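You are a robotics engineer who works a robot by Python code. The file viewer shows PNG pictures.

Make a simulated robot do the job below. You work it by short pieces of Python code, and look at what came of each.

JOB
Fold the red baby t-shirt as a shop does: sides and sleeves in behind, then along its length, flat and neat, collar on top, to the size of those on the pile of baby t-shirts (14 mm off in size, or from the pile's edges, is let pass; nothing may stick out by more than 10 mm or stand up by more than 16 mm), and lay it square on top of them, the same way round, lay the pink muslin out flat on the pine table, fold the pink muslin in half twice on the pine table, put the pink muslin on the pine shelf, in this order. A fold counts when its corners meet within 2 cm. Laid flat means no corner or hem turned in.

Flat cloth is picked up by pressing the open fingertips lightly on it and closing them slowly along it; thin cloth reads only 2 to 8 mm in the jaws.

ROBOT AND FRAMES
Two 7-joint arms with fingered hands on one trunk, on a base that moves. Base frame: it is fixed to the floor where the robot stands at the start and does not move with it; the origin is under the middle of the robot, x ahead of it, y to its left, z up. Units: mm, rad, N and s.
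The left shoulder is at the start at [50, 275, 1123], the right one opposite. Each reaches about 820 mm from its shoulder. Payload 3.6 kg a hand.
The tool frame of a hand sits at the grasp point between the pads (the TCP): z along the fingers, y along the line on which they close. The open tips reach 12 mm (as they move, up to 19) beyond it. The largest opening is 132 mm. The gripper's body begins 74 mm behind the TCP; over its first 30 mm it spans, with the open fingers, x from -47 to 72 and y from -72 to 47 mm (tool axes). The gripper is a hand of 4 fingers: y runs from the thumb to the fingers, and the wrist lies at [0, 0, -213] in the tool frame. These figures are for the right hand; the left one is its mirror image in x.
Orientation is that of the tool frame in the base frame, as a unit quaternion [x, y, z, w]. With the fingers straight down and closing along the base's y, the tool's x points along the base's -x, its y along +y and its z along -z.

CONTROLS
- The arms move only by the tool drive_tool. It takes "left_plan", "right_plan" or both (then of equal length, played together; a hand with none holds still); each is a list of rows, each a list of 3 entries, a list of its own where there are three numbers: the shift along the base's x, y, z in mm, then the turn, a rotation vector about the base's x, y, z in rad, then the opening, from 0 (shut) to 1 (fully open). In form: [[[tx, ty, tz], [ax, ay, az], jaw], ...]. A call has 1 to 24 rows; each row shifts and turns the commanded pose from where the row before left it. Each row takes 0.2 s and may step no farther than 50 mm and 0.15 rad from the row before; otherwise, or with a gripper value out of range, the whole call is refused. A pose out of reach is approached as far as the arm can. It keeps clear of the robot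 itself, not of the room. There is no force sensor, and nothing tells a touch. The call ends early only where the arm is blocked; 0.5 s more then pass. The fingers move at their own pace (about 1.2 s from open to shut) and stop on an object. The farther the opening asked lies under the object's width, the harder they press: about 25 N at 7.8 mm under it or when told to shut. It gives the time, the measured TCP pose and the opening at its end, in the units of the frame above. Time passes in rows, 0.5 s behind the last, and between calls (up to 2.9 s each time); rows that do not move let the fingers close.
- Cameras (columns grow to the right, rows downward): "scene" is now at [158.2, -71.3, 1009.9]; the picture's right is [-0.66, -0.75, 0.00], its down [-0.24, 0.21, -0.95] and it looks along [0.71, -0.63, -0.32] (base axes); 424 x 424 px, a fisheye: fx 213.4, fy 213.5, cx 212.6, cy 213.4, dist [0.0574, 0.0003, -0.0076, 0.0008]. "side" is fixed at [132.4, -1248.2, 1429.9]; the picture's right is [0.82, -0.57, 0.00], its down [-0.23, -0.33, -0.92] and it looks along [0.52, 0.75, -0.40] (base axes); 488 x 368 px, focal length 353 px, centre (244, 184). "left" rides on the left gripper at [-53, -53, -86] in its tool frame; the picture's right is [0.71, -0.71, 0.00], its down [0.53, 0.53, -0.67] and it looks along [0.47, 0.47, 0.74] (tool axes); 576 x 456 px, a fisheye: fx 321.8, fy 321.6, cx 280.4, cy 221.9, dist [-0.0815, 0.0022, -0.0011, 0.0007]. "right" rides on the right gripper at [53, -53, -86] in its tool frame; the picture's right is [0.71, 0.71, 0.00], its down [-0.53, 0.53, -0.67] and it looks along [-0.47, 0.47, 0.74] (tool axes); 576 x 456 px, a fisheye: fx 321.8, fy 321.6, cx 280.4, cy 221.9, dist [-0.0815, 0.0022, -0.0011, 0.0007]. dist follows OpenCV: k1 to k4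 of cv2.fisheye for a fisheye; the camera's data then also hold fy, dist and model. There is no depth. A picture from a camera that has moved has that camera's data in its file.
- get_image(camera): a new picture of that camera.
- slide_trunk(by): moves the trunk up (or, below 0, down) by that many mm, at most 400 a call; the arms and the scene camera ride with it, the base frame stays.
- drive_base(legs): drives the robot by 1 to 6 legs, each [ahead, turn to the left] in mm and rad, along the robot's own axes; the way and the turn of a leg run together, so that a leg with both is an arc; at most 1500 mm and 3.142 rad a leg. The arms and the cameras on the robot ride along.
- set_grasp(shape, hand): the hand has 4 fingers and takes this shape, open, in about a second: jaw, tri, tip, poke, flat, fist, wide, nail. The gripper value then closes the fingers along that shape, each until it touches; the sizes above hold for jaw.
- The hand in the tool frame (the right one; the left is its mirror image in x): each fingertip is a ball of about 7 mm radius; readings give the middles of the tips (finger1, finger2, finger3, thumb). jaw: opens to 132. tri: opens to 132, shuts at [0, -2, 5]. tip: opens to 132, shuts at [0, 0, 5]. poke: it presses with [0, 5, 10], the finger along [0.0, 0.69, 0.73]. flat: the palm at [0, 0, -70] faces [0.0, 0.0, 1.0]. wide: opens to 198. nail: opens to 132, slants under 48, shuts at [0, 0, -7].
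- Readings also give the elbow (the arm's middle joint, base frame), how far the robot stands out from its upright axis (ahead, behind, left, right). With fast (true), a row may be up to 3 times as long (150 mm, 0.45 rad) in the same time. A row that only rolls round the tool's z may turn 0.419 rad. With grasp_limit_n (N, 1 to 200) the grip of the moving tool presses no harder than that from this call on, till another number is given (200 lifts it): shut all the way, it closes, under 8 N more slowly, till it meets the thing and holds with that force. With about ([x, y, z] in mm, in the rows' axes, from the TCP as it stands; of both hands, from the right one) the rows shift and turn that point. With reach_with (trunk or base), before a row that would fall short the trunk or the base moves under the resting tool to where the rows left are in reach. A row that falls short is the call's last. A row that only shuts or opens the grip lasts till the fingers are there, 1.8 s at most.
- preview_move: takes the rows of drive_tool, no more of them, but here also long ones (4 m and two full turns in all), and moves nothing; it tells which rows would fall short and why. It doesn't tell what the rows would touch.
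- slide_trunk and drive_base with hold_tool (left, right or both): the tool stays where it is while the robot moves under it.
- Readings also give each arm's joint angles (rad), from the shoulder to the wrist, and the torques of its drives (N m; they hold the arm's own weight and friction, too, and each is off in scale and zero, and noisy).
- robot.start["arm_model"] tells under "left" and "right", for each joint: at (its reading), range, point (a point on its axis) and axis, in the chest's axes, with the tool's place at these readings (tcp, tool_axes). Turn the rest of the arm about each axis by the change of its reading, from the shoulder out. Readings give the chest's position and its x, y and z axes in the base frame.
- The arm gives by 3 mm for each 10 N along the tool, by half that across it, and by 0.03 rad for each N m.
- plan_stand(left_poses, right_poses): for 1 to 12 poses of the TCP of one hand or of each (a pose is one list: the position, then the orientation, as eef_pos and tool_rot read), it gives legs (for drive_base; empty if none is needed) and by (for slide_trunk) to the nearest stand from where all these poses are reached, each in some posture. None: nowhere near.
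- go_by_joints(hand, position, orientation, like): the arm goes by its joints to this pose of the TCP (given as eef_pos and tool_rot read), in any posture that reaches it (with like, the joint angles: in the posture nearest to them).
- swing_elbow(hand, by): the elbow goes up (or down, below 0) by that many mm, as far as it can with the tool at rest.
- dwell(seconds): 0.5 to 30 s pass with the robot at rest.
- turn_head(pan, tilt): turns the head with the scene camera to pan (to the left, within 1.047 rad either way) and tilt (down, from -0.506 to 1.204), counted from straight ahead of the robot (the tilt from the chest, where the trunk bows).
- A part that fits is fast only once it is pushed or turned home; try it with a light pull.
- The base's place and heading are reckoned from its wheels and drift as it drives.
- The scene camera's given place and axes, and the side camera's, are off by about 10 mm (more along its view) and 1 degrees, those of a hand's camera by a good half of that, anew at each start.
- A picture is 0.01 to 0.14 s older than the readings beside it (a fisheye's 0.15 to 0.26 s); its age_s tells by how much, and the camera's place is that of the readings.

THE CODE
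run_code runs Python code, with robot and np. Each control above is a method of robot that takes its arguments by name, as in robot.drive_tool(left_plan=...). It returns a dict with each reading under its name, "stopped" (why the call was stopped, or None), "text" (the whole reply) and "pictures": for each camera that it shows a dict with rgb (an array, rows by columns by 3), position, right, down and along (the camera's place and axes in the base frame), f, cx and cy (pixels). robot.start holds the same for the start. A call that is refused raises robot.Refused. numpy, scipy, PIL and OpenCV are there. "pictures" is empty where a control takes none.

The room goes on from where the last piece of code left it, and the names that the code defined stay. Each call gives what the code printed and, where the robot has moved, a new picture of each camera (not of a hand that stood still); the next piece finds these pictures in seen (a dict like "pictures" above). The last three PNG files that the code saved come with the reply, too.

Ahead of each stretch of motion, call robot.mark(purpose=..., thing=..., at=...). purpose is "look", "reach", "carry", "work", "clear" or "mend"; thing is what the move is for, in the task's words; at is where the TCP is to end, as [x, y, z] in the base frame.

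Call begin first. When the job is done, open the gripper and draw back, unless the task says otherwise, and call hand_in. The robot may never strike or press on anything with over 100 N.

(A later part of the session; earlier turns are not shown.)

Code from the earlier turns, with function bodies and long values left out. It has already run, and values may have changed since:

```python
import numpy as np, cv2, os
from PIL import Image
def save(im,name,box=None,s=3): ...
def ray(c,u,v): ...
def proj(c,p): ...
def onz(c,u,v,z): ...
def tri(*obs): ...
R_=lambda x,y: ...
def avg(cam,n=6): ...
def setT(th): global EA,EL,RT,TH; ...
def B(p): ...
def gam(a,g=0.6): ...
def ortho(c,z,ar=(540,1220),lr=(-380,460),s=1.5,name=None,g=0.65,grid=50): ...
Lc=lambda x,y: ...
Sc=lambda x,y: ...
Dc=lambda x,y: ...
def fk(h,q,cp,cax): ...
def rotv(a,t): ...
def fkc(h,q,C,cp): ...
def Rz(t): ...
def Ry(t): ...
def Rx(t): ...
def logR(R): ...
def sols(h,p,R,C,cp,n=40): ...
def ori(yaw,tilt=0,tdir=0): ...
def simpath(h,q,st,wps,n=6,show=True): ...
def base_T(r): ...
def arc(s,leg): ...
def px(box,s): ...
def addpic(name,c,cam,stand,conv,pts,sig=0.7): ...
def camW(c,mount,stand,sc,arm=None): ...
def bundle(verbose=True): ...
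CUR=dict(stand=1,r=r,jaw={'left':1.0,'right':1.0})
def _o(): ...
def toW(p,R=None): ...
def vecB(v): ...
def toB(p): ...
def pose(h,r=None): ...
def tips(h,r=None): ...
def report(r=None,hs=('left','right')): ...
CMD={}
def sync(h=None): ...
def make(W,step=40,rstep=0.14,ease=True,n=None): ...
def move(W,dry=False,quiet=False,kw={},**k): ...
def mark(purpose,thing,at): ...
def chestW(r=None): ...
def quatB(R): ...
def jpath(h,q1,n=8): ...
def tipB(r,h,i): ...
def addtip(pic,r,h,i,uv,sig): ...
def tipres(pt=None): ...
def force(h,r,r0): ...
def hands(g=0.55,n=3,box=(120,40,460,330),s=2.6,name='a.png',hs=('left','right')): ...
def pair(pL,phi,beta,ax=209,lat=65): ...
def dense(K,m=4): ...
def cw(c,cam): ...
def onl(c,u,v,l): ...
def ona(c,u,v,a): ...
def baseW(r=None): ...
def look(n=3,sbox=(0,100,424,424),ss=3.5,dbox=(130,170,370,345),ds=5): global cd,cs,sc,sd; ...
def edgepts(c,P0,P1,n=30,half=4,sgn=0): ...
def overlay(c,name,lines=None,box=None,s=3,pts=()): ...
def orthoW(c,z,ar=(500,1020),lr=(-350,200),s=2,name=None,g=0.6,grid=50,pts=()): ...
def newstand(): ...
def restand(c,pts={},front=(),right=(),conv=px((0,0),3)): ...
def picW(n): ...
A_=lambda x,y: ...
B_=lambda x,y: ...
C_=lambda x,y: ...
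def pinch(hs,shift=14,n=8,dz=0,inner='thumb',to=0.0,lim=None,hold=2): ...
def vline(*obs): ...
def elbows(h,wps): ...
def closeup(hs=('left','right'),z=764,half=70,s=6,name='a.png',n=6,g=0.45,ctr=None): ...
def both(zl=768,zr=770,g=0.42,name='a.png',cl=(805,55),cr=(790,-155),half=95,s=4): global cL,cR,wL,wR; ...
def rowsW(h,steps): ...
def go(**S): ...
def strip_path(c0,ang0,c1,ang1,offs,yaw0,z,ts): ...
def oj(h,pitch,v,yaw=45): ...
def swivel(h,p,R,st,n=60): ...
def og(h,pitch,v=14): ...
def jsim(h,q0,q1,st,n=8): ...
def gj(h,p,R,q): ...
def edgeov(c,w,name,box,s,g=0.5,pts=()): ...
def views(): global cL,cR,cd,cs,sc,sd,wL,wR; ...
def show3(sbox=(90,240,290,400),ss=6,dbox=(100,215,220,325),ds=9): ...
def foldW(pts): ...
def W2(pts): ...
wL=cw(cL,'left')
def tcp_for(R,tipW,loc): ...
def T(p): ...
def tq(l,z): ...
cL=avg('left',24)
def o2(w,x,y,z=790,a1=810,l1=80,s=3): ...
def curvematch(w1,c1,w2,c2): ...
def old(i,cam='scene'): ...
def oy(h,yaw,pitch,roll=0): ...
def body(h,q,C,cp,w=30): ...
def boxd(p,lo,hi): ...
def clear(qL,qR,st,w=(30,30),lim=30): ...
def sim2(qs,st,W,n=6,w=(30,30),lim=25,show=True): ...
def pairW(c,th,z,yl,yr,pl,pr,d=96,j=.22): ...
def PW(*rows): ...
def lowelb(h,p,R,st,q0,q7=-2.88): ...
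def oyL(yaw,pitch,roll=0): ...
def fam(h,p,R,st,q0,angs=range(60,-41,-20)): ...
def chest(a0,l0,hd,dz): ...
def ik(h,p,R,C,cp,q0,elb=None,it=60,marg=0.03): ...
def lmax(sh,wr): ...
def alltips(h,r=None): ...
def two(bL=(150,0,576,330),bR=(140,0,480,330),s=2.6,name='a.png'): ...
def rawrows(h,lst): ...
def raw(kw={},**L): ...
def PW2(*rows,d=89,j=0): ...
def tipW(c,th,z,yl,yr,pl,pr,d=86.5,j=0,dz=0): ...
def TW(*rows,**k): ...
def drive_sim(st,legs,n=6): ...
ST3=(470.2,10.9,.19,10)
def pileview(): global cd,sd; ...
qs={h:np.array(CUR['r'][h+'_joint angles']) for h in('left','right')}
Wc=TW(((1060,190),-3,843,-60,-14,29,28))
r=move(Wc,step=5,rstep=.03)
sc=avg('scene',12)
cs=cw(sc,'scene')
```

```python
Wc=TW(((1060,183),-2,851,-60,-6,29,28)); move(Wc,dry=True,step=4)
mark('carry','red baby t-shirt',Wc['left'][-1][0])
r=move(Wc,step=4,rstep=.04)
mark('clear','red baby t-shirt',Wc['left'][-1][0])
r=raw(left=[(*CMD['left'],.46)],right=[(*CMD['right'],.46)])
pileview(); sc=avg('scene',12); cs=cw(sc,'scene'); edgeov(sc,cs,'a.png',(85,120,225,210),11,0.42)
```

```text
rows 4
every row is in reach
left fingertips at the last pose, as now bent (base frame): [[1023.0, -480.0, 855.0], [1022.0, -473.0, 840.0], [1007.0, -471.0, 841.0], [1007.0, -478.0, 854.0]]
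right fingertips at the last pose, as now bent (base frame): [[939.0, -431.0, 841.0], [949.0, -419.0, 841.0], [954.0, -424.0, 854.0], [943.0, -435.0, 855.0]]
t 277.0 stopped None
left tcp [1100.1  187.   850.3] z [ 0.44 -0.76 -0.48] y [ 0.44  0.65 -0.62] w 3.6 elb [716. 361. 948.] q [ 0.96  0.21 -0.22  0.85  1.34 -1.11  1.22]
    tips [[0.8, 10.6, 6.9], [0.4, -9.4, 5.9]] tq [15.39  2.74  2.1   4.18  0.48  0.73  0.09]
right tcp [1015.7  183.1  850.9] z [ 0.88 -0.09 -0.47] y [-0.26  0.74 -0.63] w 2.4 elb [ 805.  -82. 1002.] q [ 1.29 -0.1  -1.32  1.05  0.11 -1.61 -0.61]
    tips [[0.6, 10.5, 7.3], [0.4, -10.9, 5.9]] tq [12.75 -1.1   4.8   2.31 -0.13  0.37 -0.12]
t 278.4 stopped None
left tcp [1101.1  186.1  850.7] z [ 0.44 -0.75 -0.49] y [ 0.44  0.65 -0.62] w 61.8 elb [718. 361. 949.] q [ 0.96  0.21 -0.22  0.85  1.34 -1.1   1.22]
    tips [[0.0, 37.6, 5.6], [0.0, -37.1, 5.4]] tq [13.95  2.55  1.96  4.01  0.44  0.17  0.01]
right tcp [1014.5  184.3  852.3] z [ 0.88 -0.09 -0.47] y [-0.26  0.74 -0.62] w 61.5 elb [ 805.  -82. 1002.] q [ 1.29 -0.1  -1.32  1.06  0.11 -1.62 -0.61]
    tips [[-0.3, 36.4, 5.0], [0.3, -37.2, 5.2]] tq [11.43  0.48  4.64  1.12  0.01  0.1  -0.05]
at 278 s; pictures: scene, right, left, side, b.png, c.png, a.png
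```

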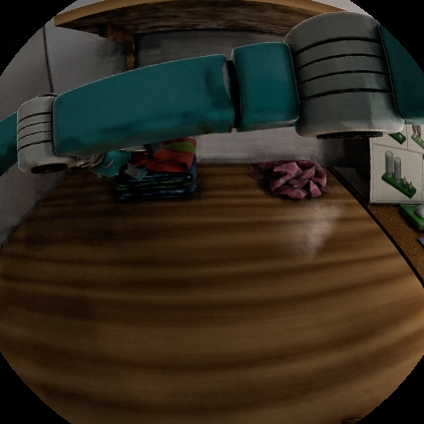

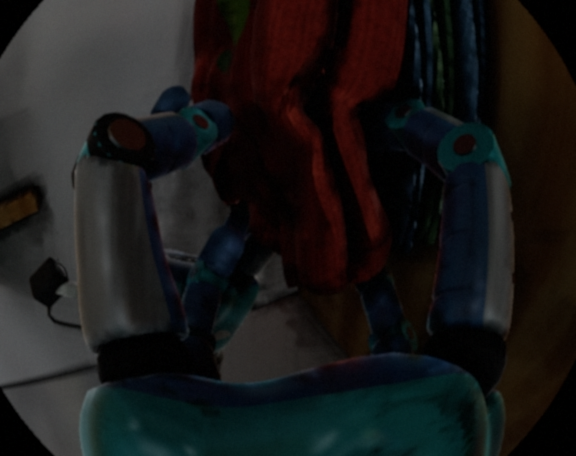

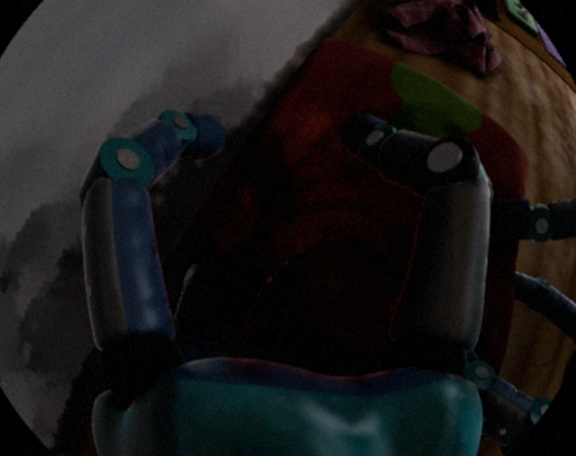

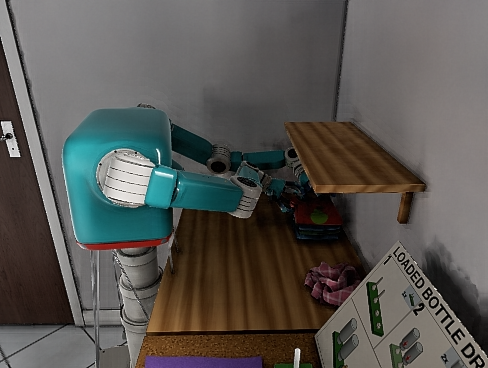

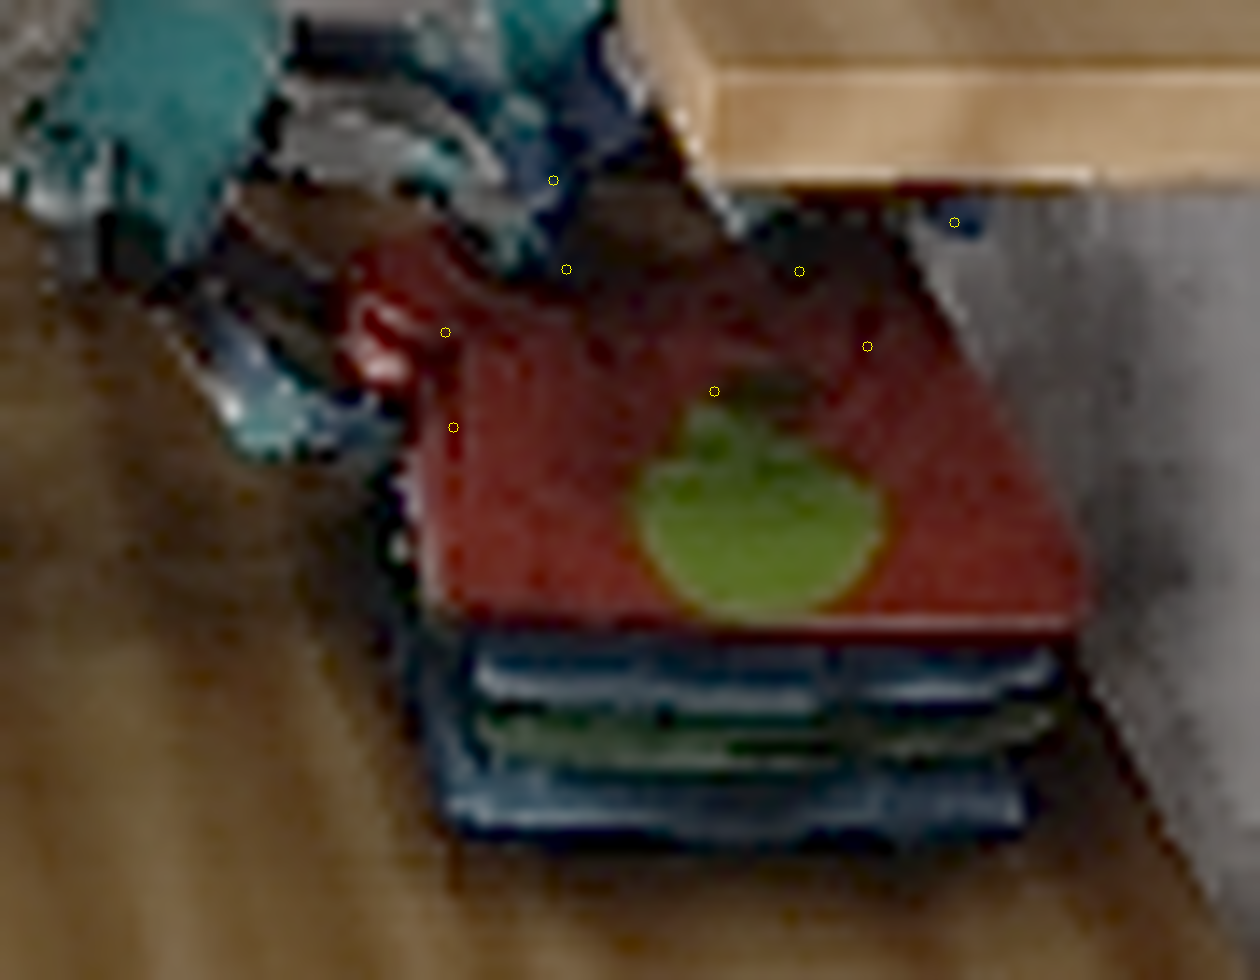

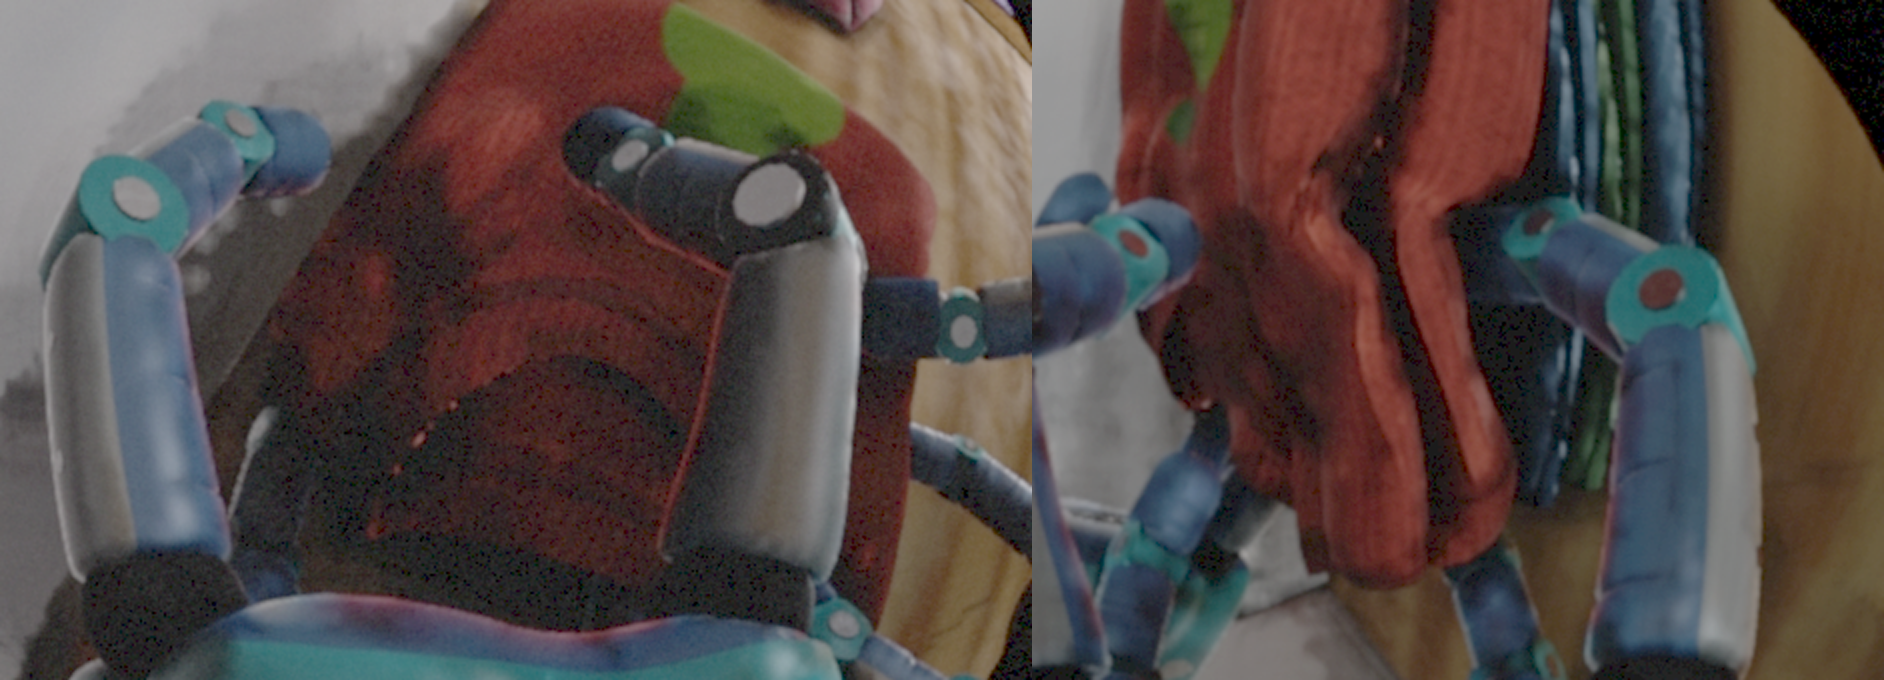

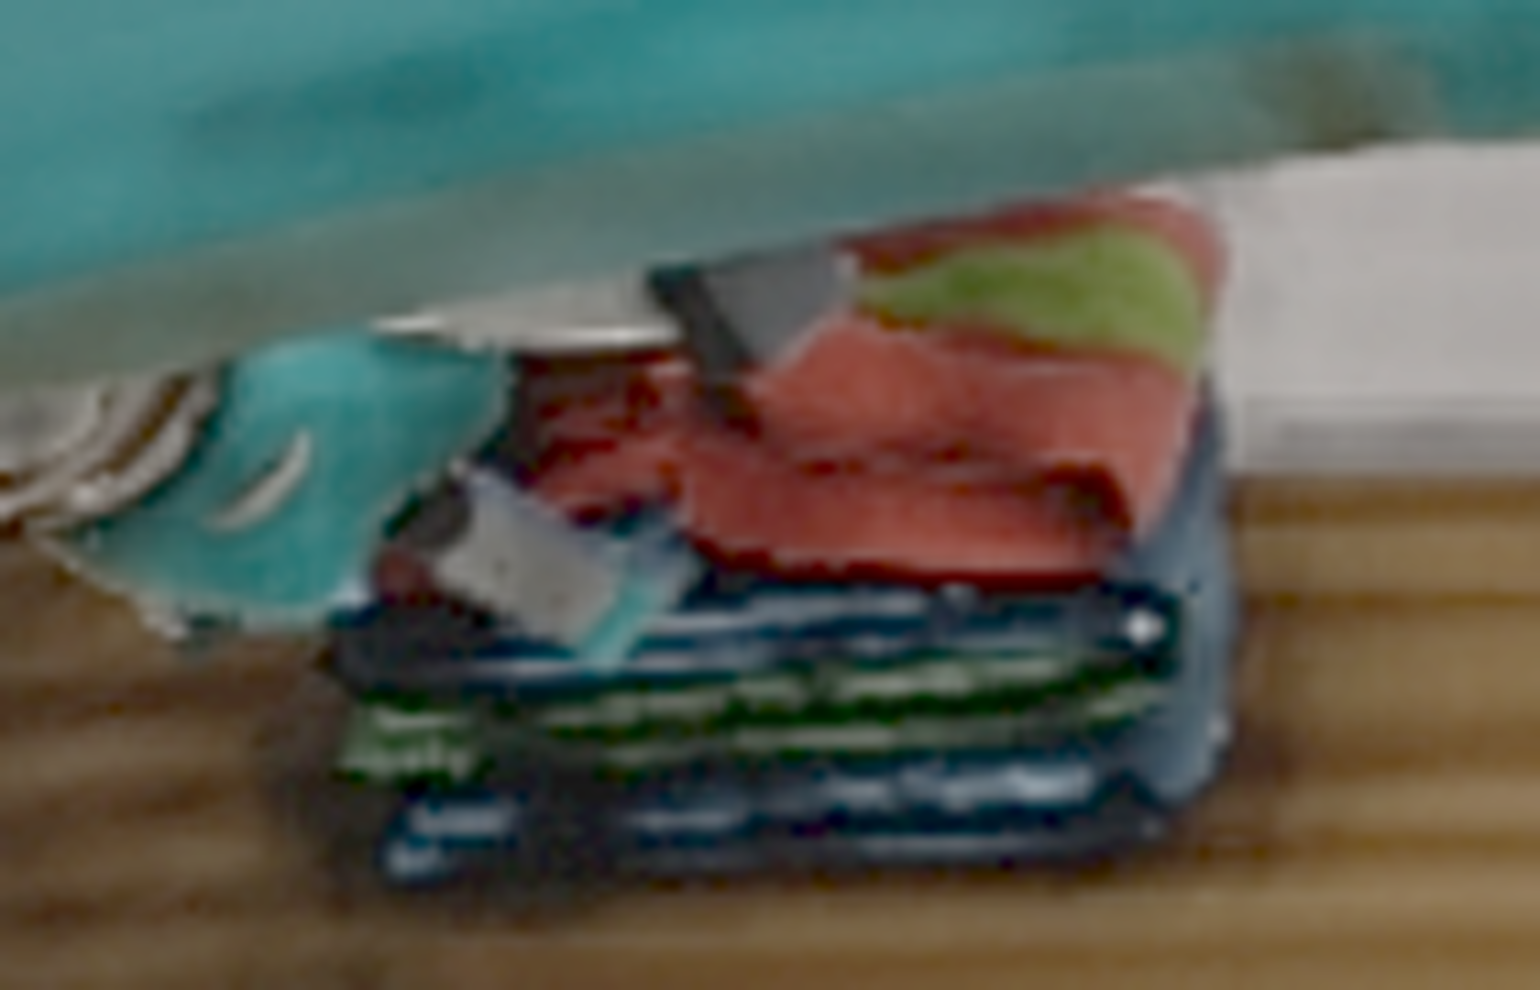

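```python
pr,Rr=CMD['right']; pl,Rl=CMD['left']
Wd={'right':[(pr+[-18,2,-1],oy('right',-5,28),.46),(pr+[-45,2,-3],oy('right',-2,28),.46),(pr+[-70,-10,0],oy('right',3,26),.46),(pr+[-90,-30,8],oy('right',8,24),.46)],
    'left':[(pl,Rl,.46),(pl+[1,8,0],oy('left',-58,29),.46),(pl+[3,30,0],oy('left',-52,30),.46),(pl+[2,52,6],oy('left',-44,31),.46)]}
qs={h:np.array(CUR['r'][h+'_joint angles']) for h in('left','right')}
q2=sim2(qs,ST3,Wd,lim=25); move(Wd,dry=True,step=12)
```

```text
r [998. 185. 850.] err 0 elb [800. -84. 998.] wr [808. 202. 951.] [ 1.27 -0.12 -1.34  1.09  0.1  -1.64 -0.6 ]
l [1101.  186.  851.] err 0 elb [717. 359. 951.] wr [1007.  349.  955.] [ 0.96  0.22 -0.21  0.82  1.35 -1.12  1.2 ]
      {'Lfing-pile': 2, 'Rfing-pile': 1, 'Lhand-Rfing': 14, 'Lfing-Rfing': 14}
r [971. 185. 848.] err 0 elb [803. -94. 991.] wr [781. 192. 949.] [ 1.25 -0.09 -1.37  1.23  0.09 -1.7  -0.59]
l [1102.  194.  851.] err 0 elb [713. 364. 946.] wr [1002.  353.  955.] [ 0.94  0.23 -0.21  0.86  1.33 -1.1   1.24]
      {'Lfing-pile': 2, 'Rfing-pile': 4}
r [946. 173. 851.] err 0 elb [ 814. -117.  986.] wr [753. 163. 945.] [ 1.22 -0.01 -1.43  1.44  0.05 -1.76 -0.58]
l [1104.  216.  851.] err 0 elb [701. 376. 935.] wr [989. 363. 958.] [ 0.88  0.26 -0.22  0.97  1.26 -1.05  1.38]
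      {'Lfing-pile': 2, 'Lup-wallL': 22}
r [926. 153. 859.] err 0 elb [ 828. -144.  985.] wr [731. 126. 946.] [ 1.21  0.09 -1.48  1.66  0.01 -1.8  -0.58]
l [1103.  238.  857.] err 0 elb [685. 390. 922.] wr [970. 366. 968.] [ 0.82  0.3  -0.23  1.13  1.13 -1.    1.6 ]
      {'Lfing-pile': 4, 'Lup-wallL': 8, 'Lfore-wallL': 22}
rows 10
every row is in reach
left fingertips at the last pose, as now bent (base frame): [[1075.0, -441.0, 876.0], [1071.0, -414.0, 831.0], [1019.0, -425.0, 831.0], [1024.0, -451.0, 876.0]]
right fingertips at the last pose, as now bent (base frame): [[833.0, -418.0, 833.0], [857.0, -371.0, 833.0], [876.0, -380.0, 881.0], [852.0, -427.0, 880.0]]
at 278 s; pictures: scene, side
```

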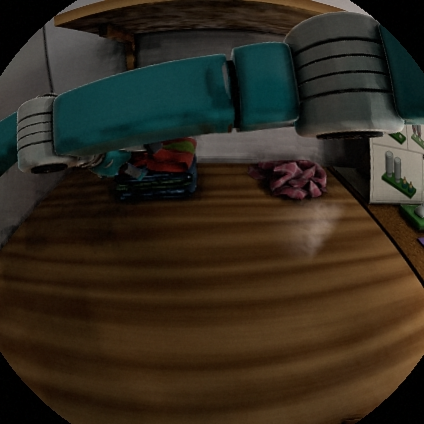

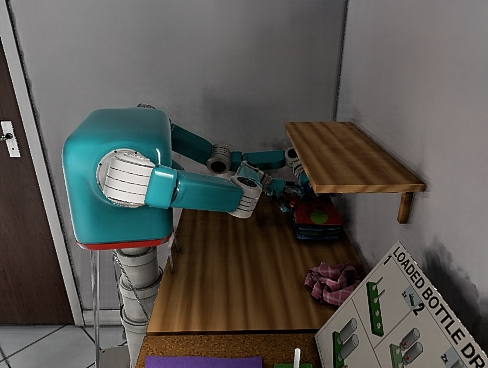

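```python
Wd={'right':[(pr+[-18,2,-1],oy('right',-5,28),.46),(pr+[-45,2,-3],oy('right',-2,28),.46),(pr+[-70,-10,0],oy('right',3,26),.46),(pr+[-85,-30,8],oy('right',8,24),.46)],
    'left':[(pl,Rl,.46),(pl+[2,8,0],oy('left',-59,32),.46),(pl+[6,27,-1],oy('left',-56,38),.46),(pl+[10,45,-1],oy('left',-53,43),.46)]}
q2=sim2(qs,ST3,Wd,lim=25)
C,cp=chest(*ST3); el=fkc('left',q2['left'],C,cp)[2][3]
if el[1]<378:
    mark('clear','red baby t-shirt',Wd['left'][-1][0])
    r=move(Wd,step=11,rstep=.06); print(r['stands out'],np.round(alltips('left')))
    pileview(); sc=avg('scene',12); cs=cw(sc,'scene'); edgeov(sc,cs,'a.png',(85,120,225,210),11,0.42)
```

```text
r [998. 185. 850.] err 0 elb [800. -84. 998.] wr [808. 202. 951.] [ 1.27 -0.12 -1.34  1.09  0.1  -1.64 -0.6 ]
l [1101.  186.  851.] err 0 elb [717. 359. 951.] wr [1007.  349.  955.] [ 0.96  0.22 -0.21  0.82  1.35 -1.12  1.2 ]
      {'Lfing-pile': 2, 'Rfing-pile': 1, 'Lhand-Rfing': 14, 'Lfing-Rfing': 14}
r [971. 185. 848.] err 0 elb [803. -94. 991.] wr [781. 192. 949.] [ 1.25 -0.09 -1.37  1.23  0.09 -1.7  -0.59]
l [1103.  194.  851.] err 0 elb [720. 363. 956.] wr [1009.  350.  965.] [ 0.97  0.23 -0.23  0.83  1.31 -1.12  1.26]
      {'Lfing-pile': 2, 'Rfing-pile': 4}
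r [946. 173. 851.] err 0 elb [ 814. -117.  986.] wr [753. 163. 945.] [ 1.22 -0.01 -1.43  1.44  0.05 -1.76 -0.58]
l [1107.  213.  850.] err 0 elb [723. 370. 966.] wr [1012.  353.  982.] [ 1.    0.27 -0.28  0.84  1.23 -1.14  1.38]
      {'Lfing-pile': 2}
r [931. 153. 859.] err 0 elb [ 829. -145.  986.] wr [736. 126. 946.] [ 1.21  0.09 -1.47  1.65  0.01 -1.79 -0.58]
l [1111.  231.  850.] err 0 elb [728. 375. 977.] wr [1016.  357.  996.] [ 1.03  0.29 -0.31  0.83  1.17 -1.16  1.47]
      {'Lfing-pile': 3, 'Lup-wallL': 23}
t 281.1 stopped None
right tcp [929.7 153.3 858.7] z [ 0.9   0.13 -0.41] y [-0.39  0.66 -0.64] w 61.2 elb [ 831. -146.  984.] q [ 1.21  0.1  -1.46  1.66  0.   -1.8  -0.59]
    tips [[-0.3, 36.4, 5.0], [0.3, -37.2, 5.2]] tq [11.5  -0.15  6.21  1.11 -0.45 -0.07 -0.06]
left tcp [1111.5  231.3  849.9] z [ 0.44 -0.58 -0.68] y [ 0.28  0.81 -0.51] w 61.8 elb [729. 376. 976.] q [ 1.04  0.29 -0.31  0.84  1.16 -1.17  1.47]
    tips [[0.4, 37.0, 5.3], [0.0, -37.1, 5.4]] tq [14.3   3.29  2.45  3.27  0.38  0.3  -0.01]
[720.0, 260.0, 380.0, 350.0] [[1146.  229.  866.]
 [1124.  258.  827.]
 [1082.  228.  827.]
 [1104.  198.  865.]]
at 281 s; pictures: scene, right, left, side, b.png, c.png, a.png
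```

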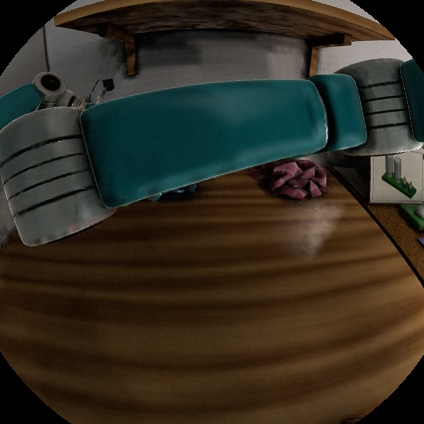

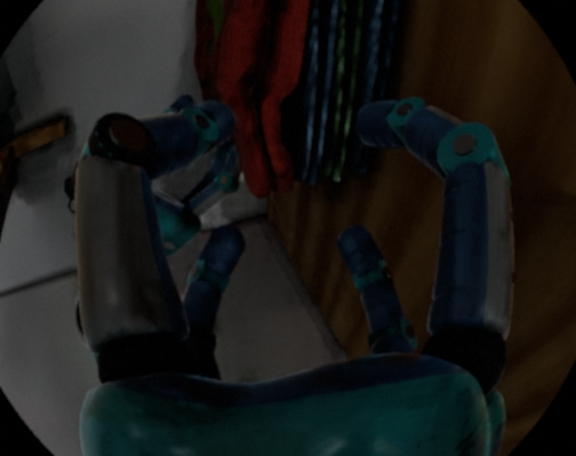

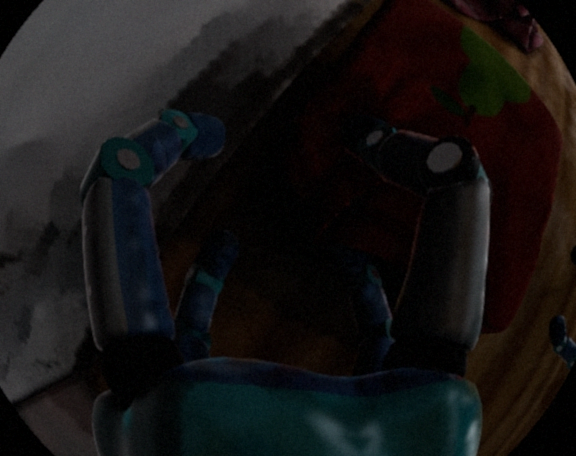

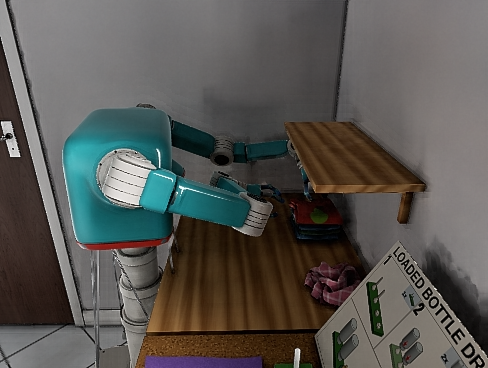

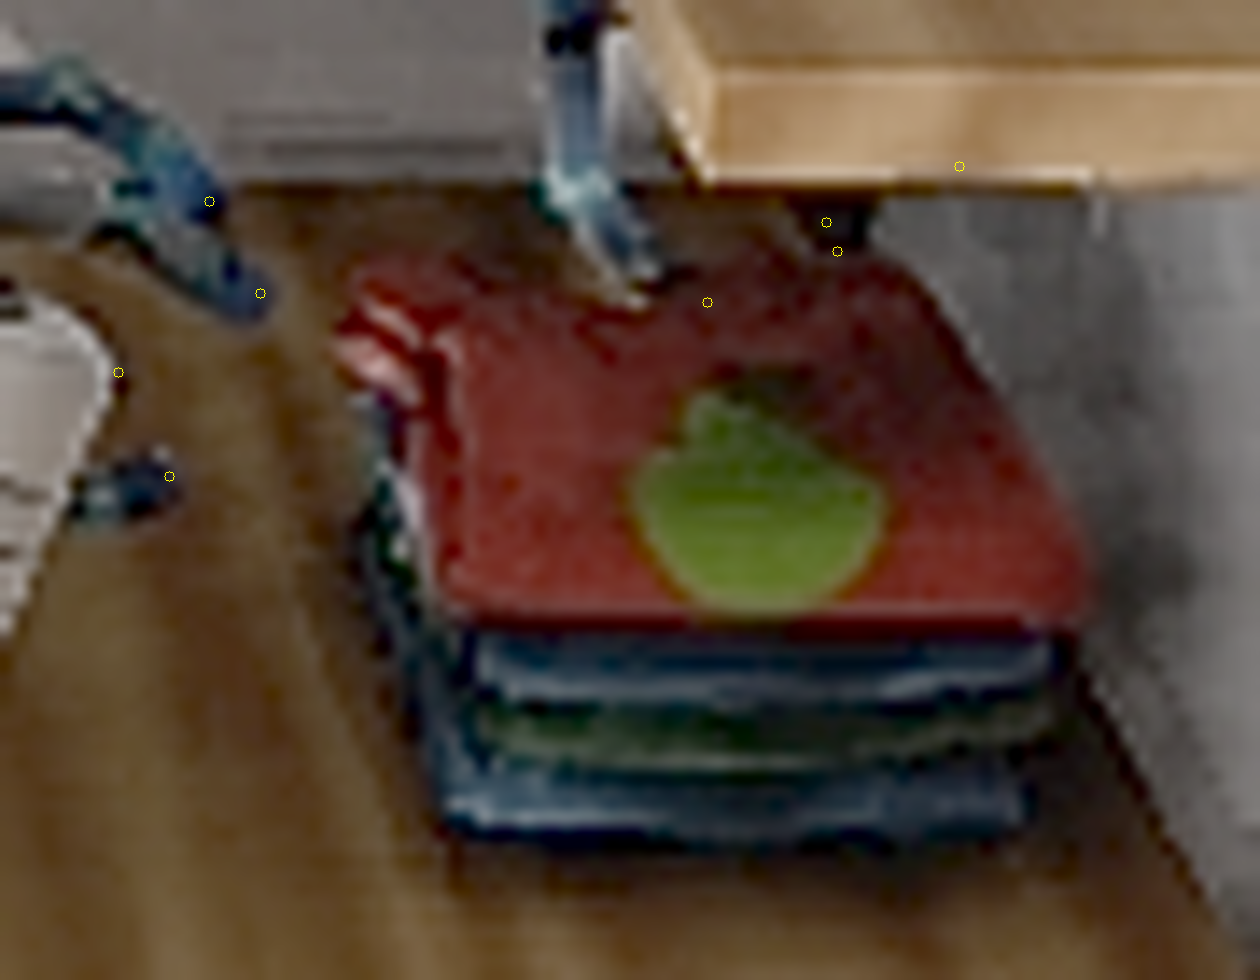

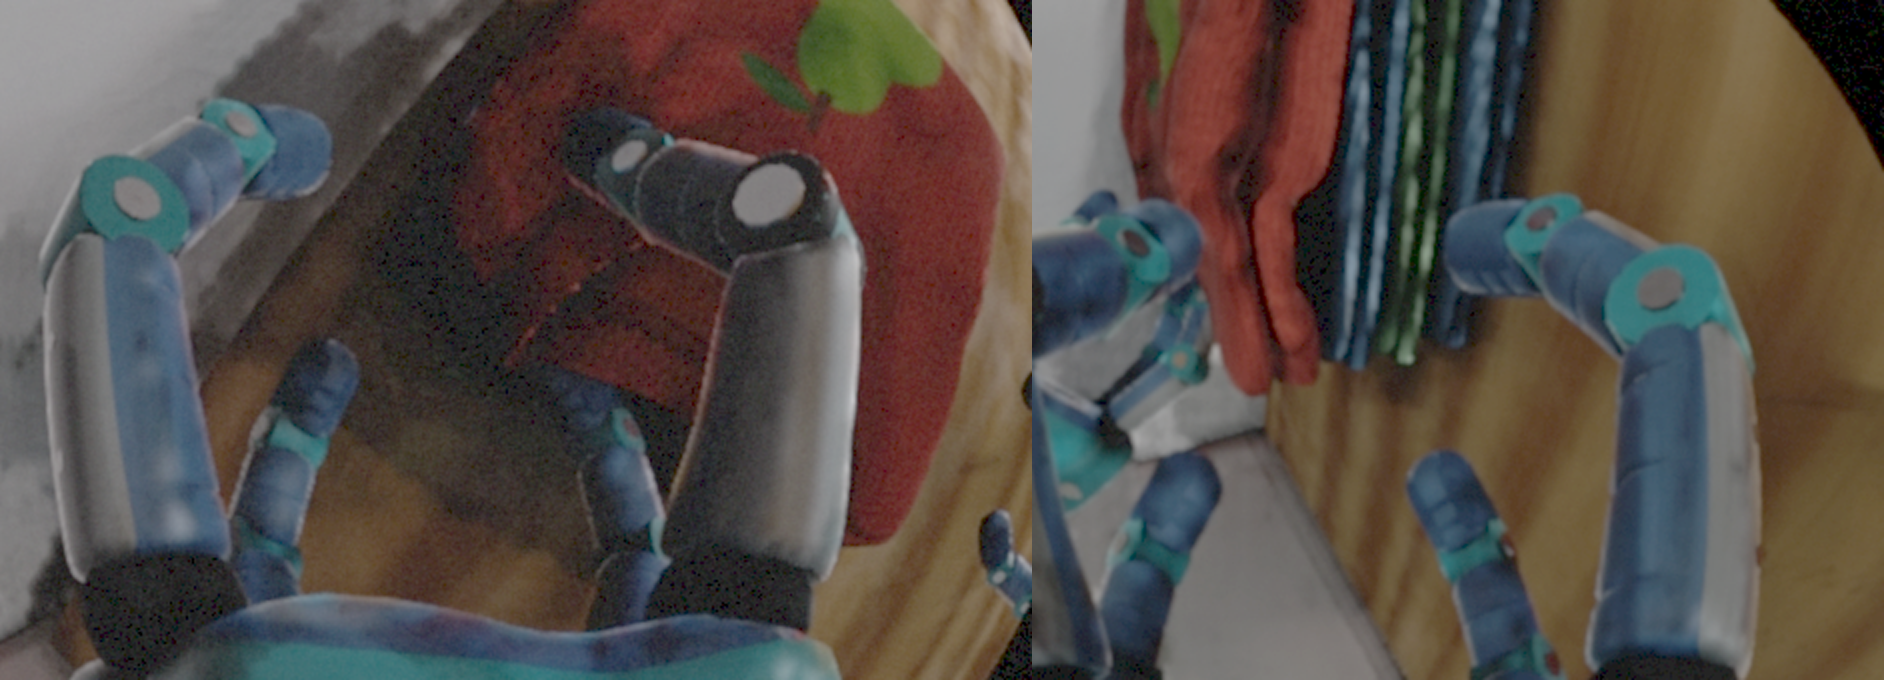

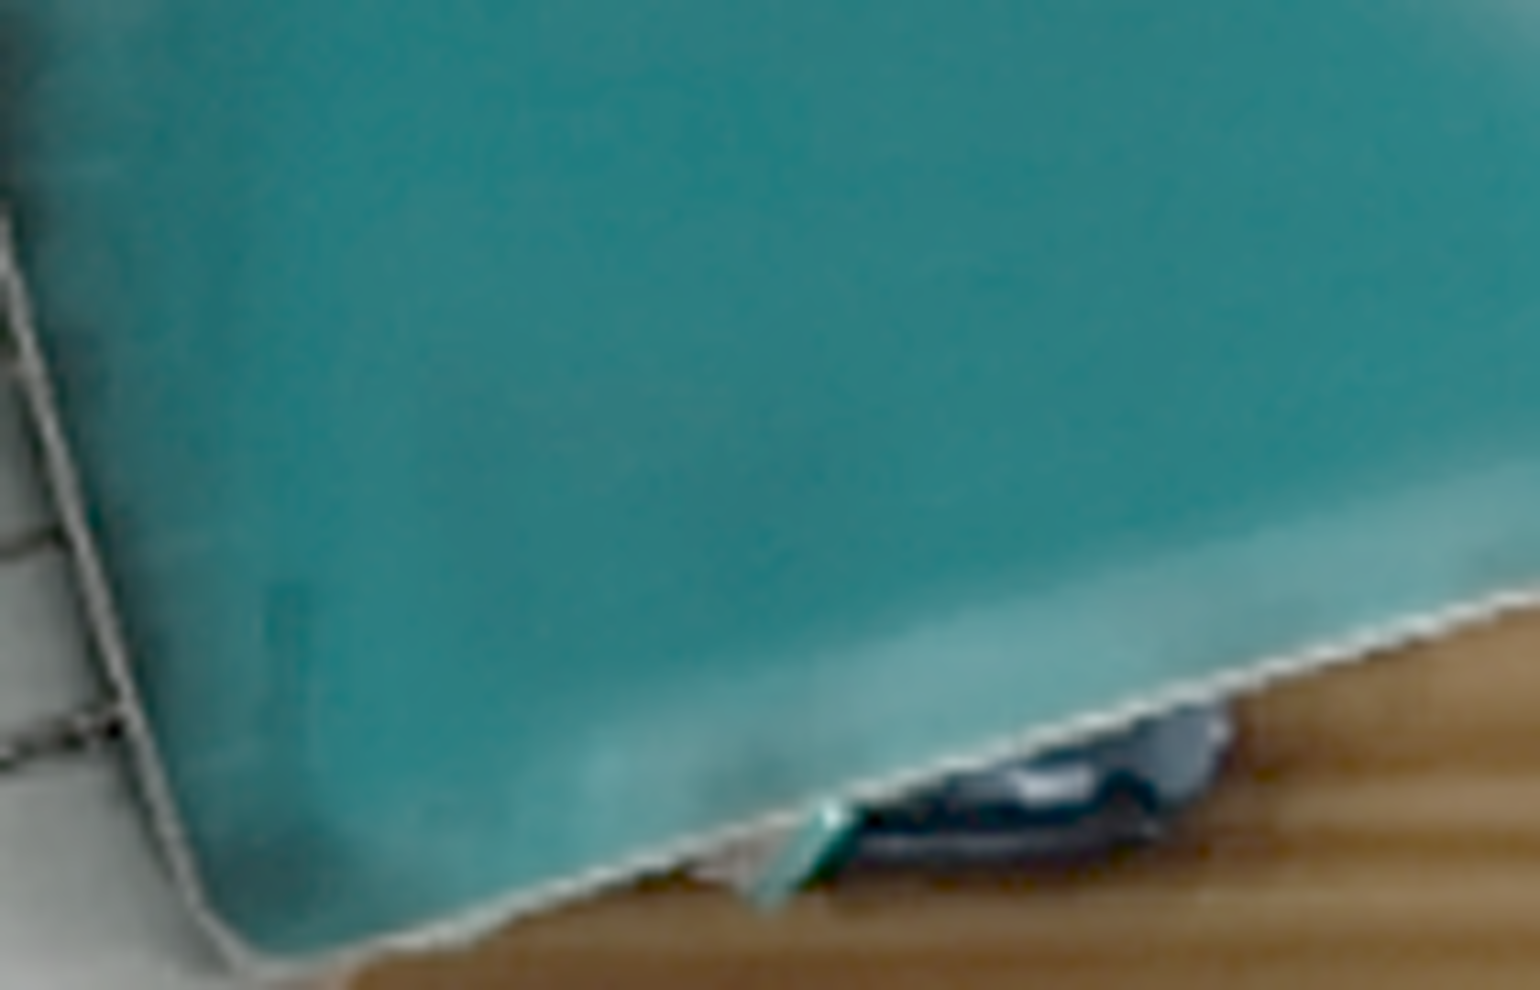

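```python
def avgf(cam,n):
    ps=[robot.get_image(camera=cam)['pictures'][cam] for _ in range(n)]
    return dict(ps[-1],rgb=np.mean([p['rgb'].astype(float) for p in ps],0))
def gf(im,g,gain=1): return (np.clip((im*gain/255.),0,1)**g*255).astype(np.uint8)
def crop(c,box,s,g=0.5,gain=1,w=None,pts=(),name=None,rot=0):
    im=cv2.resize(gf(c['rgb'],g,gain)[box[1]:box[3],box[0]:box[2]],None,fx=s,fy=s,interpolation=cv2.INTER_CUBIC)
    for p in pts: cv2.circle(im,tuple(((proj(w,np.array(p,float))-box[:2]+.5)*s-.5).round().astype(int).tolist()),5,(255,255,0),1)
    if name: Image.fromarray(im).save(name)
    return im
fL=avgf('left',30); fR=avgf('right',16); wL=cw(fL,'left'); wR=cw(fR,'right')
PILE=[(998,60,813),(1138,68,813),(991,207,813),(1137,205,816),(1023,232,813),(1103,232,813)]
crop(fL,(200,0,576,350),3.6,0.5,2.2,wL,PILE,'a.png'); crop(fR,(170,0,430,230),5,0.5,1.6,wR,PILE,'b.png')
print(wL['position'],wR['position'])
```

```text
[1101.29  244.77  966.44] [860.94  75.62 900.61]
at 281 s; pictures: a.png, b.png
```

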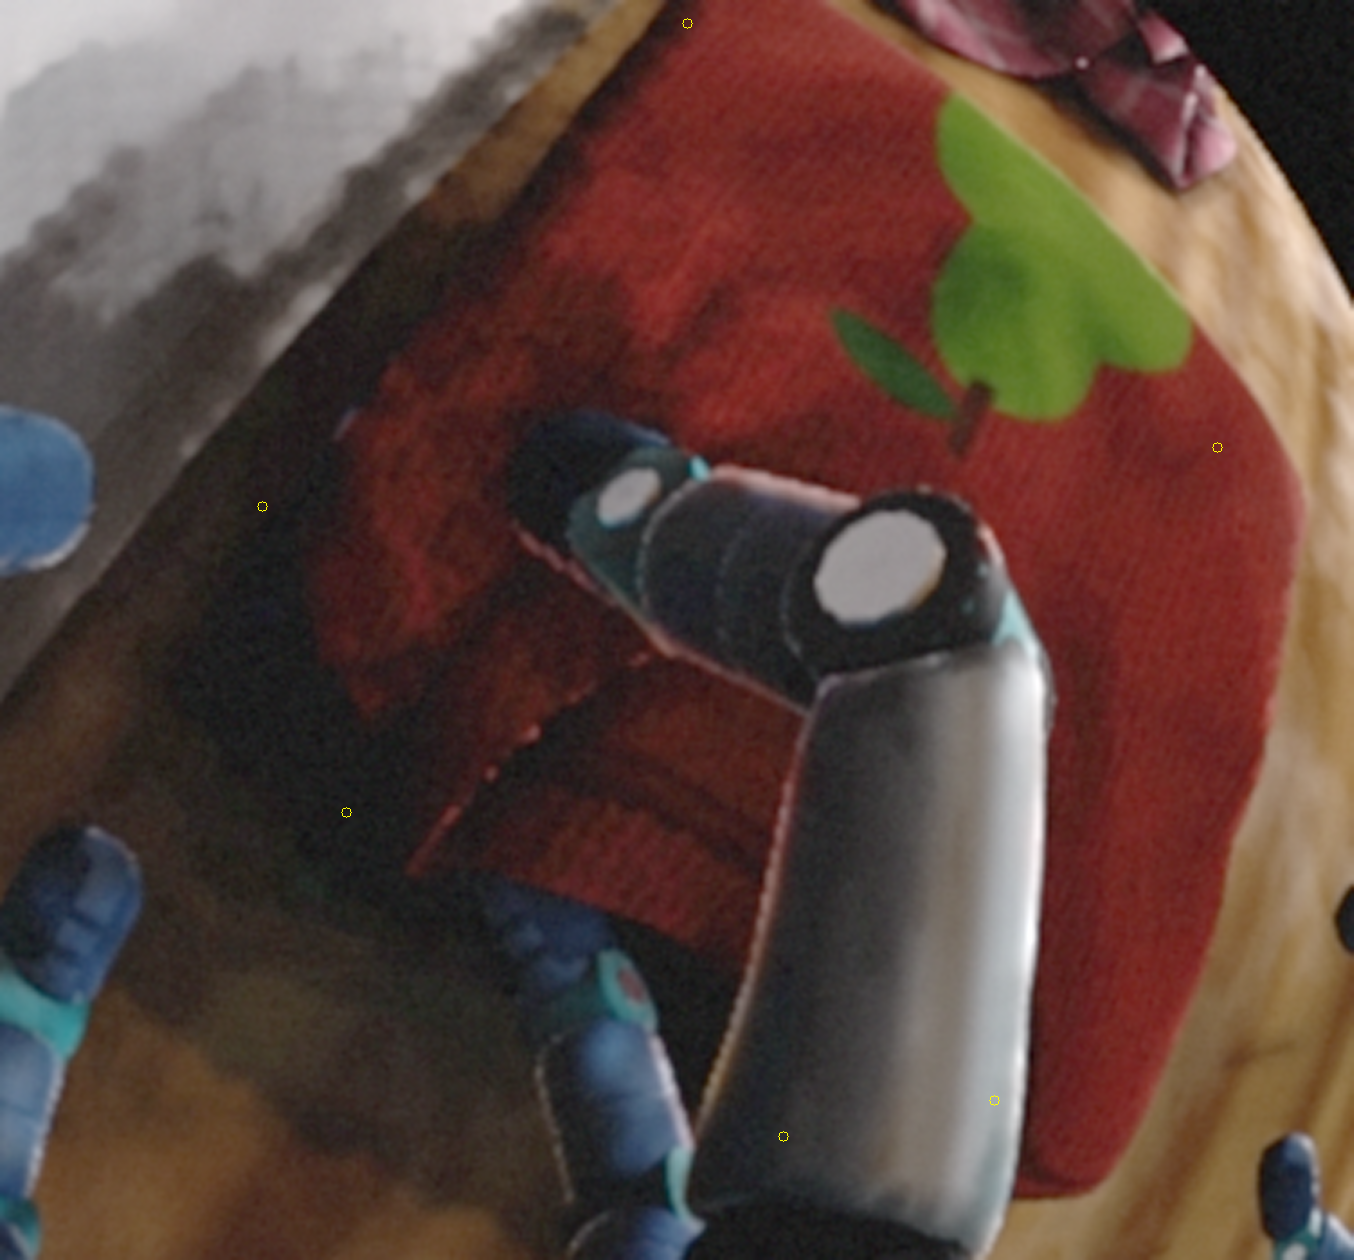

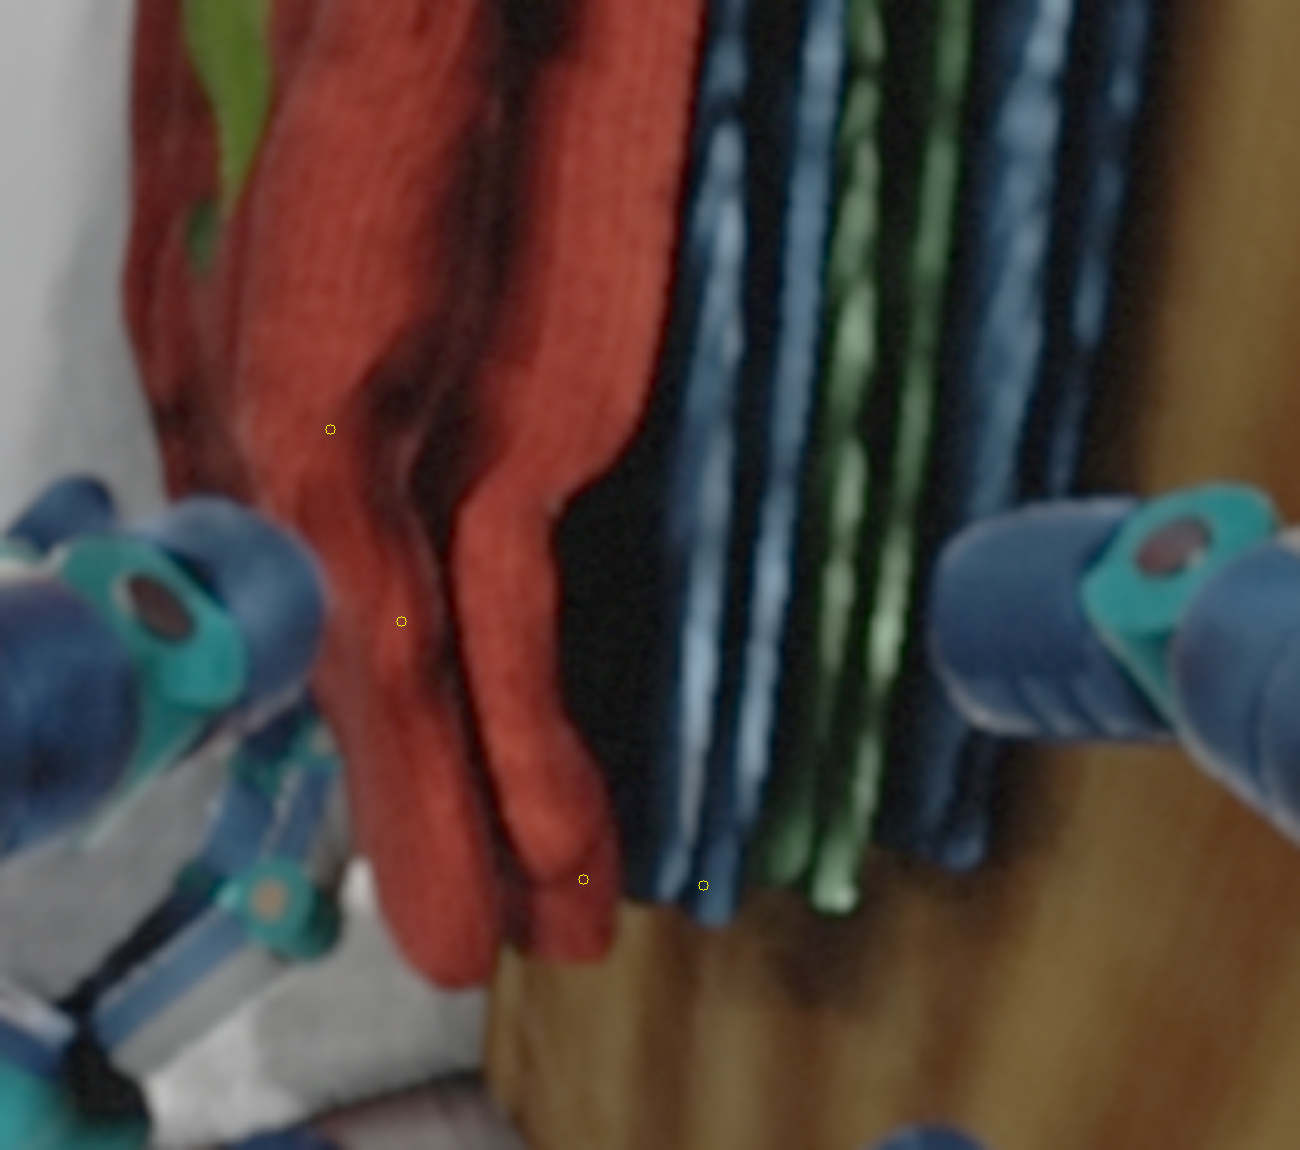

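```python
PR=px((170,0),5); PL=px((200,0),3.6)
print('pile top edge',[ona(wR,*PR(*uv),996).round() for uv in [(715,200),(690,600),(665,890)]],'bottom',ona(wR,*PR(1130,100),992).round())
print('bottom half',[ona(wR,*PR(*uv),989).round() for uv in [(690,100),(640,400),(555,510),(555,680),(615,850),(600,955)]])
print('top silhouette',[ona(wR,*PR(*uv),1003).round() for uv in [(325,10),(240,350),(260,490),(350,800),(400,950)]])
print('far ridge',[ona(wR,*PR(*uv),1120).round() for uv in [(135,20),(125,290),(165,480)]])
print('leaf',tri((wR,*PR(200,235)),(wL,*PL(895,365))))
for n,uv,z in [('foldN',(1305,500),832),('n1',(1270,740),838),('n2',(1230,860),840),('n3',(1160,1080),838),('shN',(1090,1195),835),('f0',(660,10),825),('f1',(500,250),828),('f2',(385,375),832),('f3',(305,560),832),('shF',(365,720),835),('neckF',(410,875),832)]: print(n,onz(wL,*PL(*uv),z-3).round())
print('table back edge',onz(wL,*PL(420,200),757).round(),onz(wL,*PL(200,450),757).round())
```

```text
pile top edge [array([996., 117., 820.]), array([996., 167., 817.]), array([996., 211., 815.])] bottom [992. 100. 771.]
bottom half [array([989., 104., 828.]), array([989., 137., 830.]), array([989., 148., 838.]), array([989., 169., 837.]), array([989., 196., 827.]), array([989., 213., 828.])]
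top silhouette [array([1003.,   96.,  858.]), array([1003.,  132.,  866.]), array([1003.,  148.,  865.]), array([1003.,  191.,  856.]), array([1003.,  217.,  849.])]
far ridge [array([1120.,  111.,  854.]), array([1120.,  162.,  857.]), array([1120.,  201.,  852.])]
leaf (array([1079.77,  144.1 ,  851.13]), [2.8, 2.8])
foldN [979.  64. 829.]
n1 [980. 128. 835.]
n2 [982. 155. 837.]
n3 [975. 192. 835.]
shN [975. 212. 832.]
f0 [1141.   79.  822.]
f1 [1132.  154.  825.]
f2 [1132.  184.  829.]
f3 [1125.  211.  829.]
shF [1107.  223.  832.]
neckF [1092.  235.  829.]
table back edge [1168.  110.  757.] [1168.  187.  757.]
at 281 s; pictures: none, as the robot has not moved
```

```python
pr,Rr=CMD['right']; pl,Rl=CMD['left']
We={'left':[(pl+[0,4,14],oy('left',-53,44),.46),(pl+[-2,-10,36],oy('left',-54,40),.3),((1104,186,880),oy('left',-55,42),.19),((1104,184,868),oy('left',-55,43),.19)],
    'right':[(pr+[10,2,20],oy('right',6,30),.46),((975,160,905),oy('right',5,40),.35),((1012,163,895),oy('right',3,45),.35),((1014,163,880),oy('right',3,45),.35)]}
qs={h:np.array(CUR['r'][h+'_joint angles']) for h in('left','right')}
q2=sim2(qs,ST3,We,lim=25); move(We,dry=True,step=18)
```

```text
l [1111.  235.  864.] err 0 elb [730. 378. 983.] wr [1018.  359. 1013.] [ 1.05  0.31 -0.31  0.85  1.16 -1.2   1.5 ]
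r [941. 155. 879.] err 0 elb [ 833. -143.  997.] wr [755. 136. 986.] [ 1.23  0.1  -1.35  1.64  0.13 -1.8  -0.66]
      {'Lfing-pile': 14, 'Lup-wallL': 20}
l [1109.  221.  886.] err 0 elb [727. 380. 978.] wr [1012.  354. 1024.] [ 1.03  0.31 -0.29  0.93  1.19 -1.2   1.51]
r [975. 160. 905.] err 0 elb [ 842. -141. 1020.] wr [ 811.  146. 1043.] [ 1.29  0.12 -1.18  1.53  0.34 -1.73 -0.8 ]
      {'Lup-wallL': 18}
l [1104.  186.  880.] err 0 elb [731. 364. 976.] wr [1013.  317. 1024.] [ 1.04  0.26 -0.33  0.95  1.14 -1.2   1.58]
r [1012.  163.  895.] err 0 elb [ 841. -133. 1027.] wr [ 860.  155. 1047.] [ 1.32  0.09 -1.12  1.33  0.41 -1.63 -0.88]
      {'Lup-wallL': 23, 'Lhand-Rfing': 18, 'Lfing-Rfing': 22}
l [1104.  184.  868.] err 0 elb [731. 360. 975.] wr [1014.  313. 1015.] [ 1.04  0.25 -0.34  0.92  1.13 -1.18  1.57]
r [1014.  163.  880.] err 0 elb [ 838. -133. 1020.] wr [ 862.  155. 1032.] [ 1.3   0.09 -1.14  1.31  0.4  -1.6  -0.87]
      {'Lhand-Rfing': 15, 'Lfing-Rfing': 18}
rows 8
every row is in reach
left fingertips at the last pose, as now bent (base frame): [[1043.0, -495.0, 884.0], [1043.0, -459.0, 845.0], [990.0, -460.0, 845.0], [990.0, -496.0, 883.0]]
right fingertips at the last pose, as now bent (base frame): [[902.0, -454.0, 857.0], [930.0, -409.0, 858.0], [962.0, -428.0, 895.0], [934.0, -473.0, 895.0]]
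at 281 s; pictures: scene, side
```

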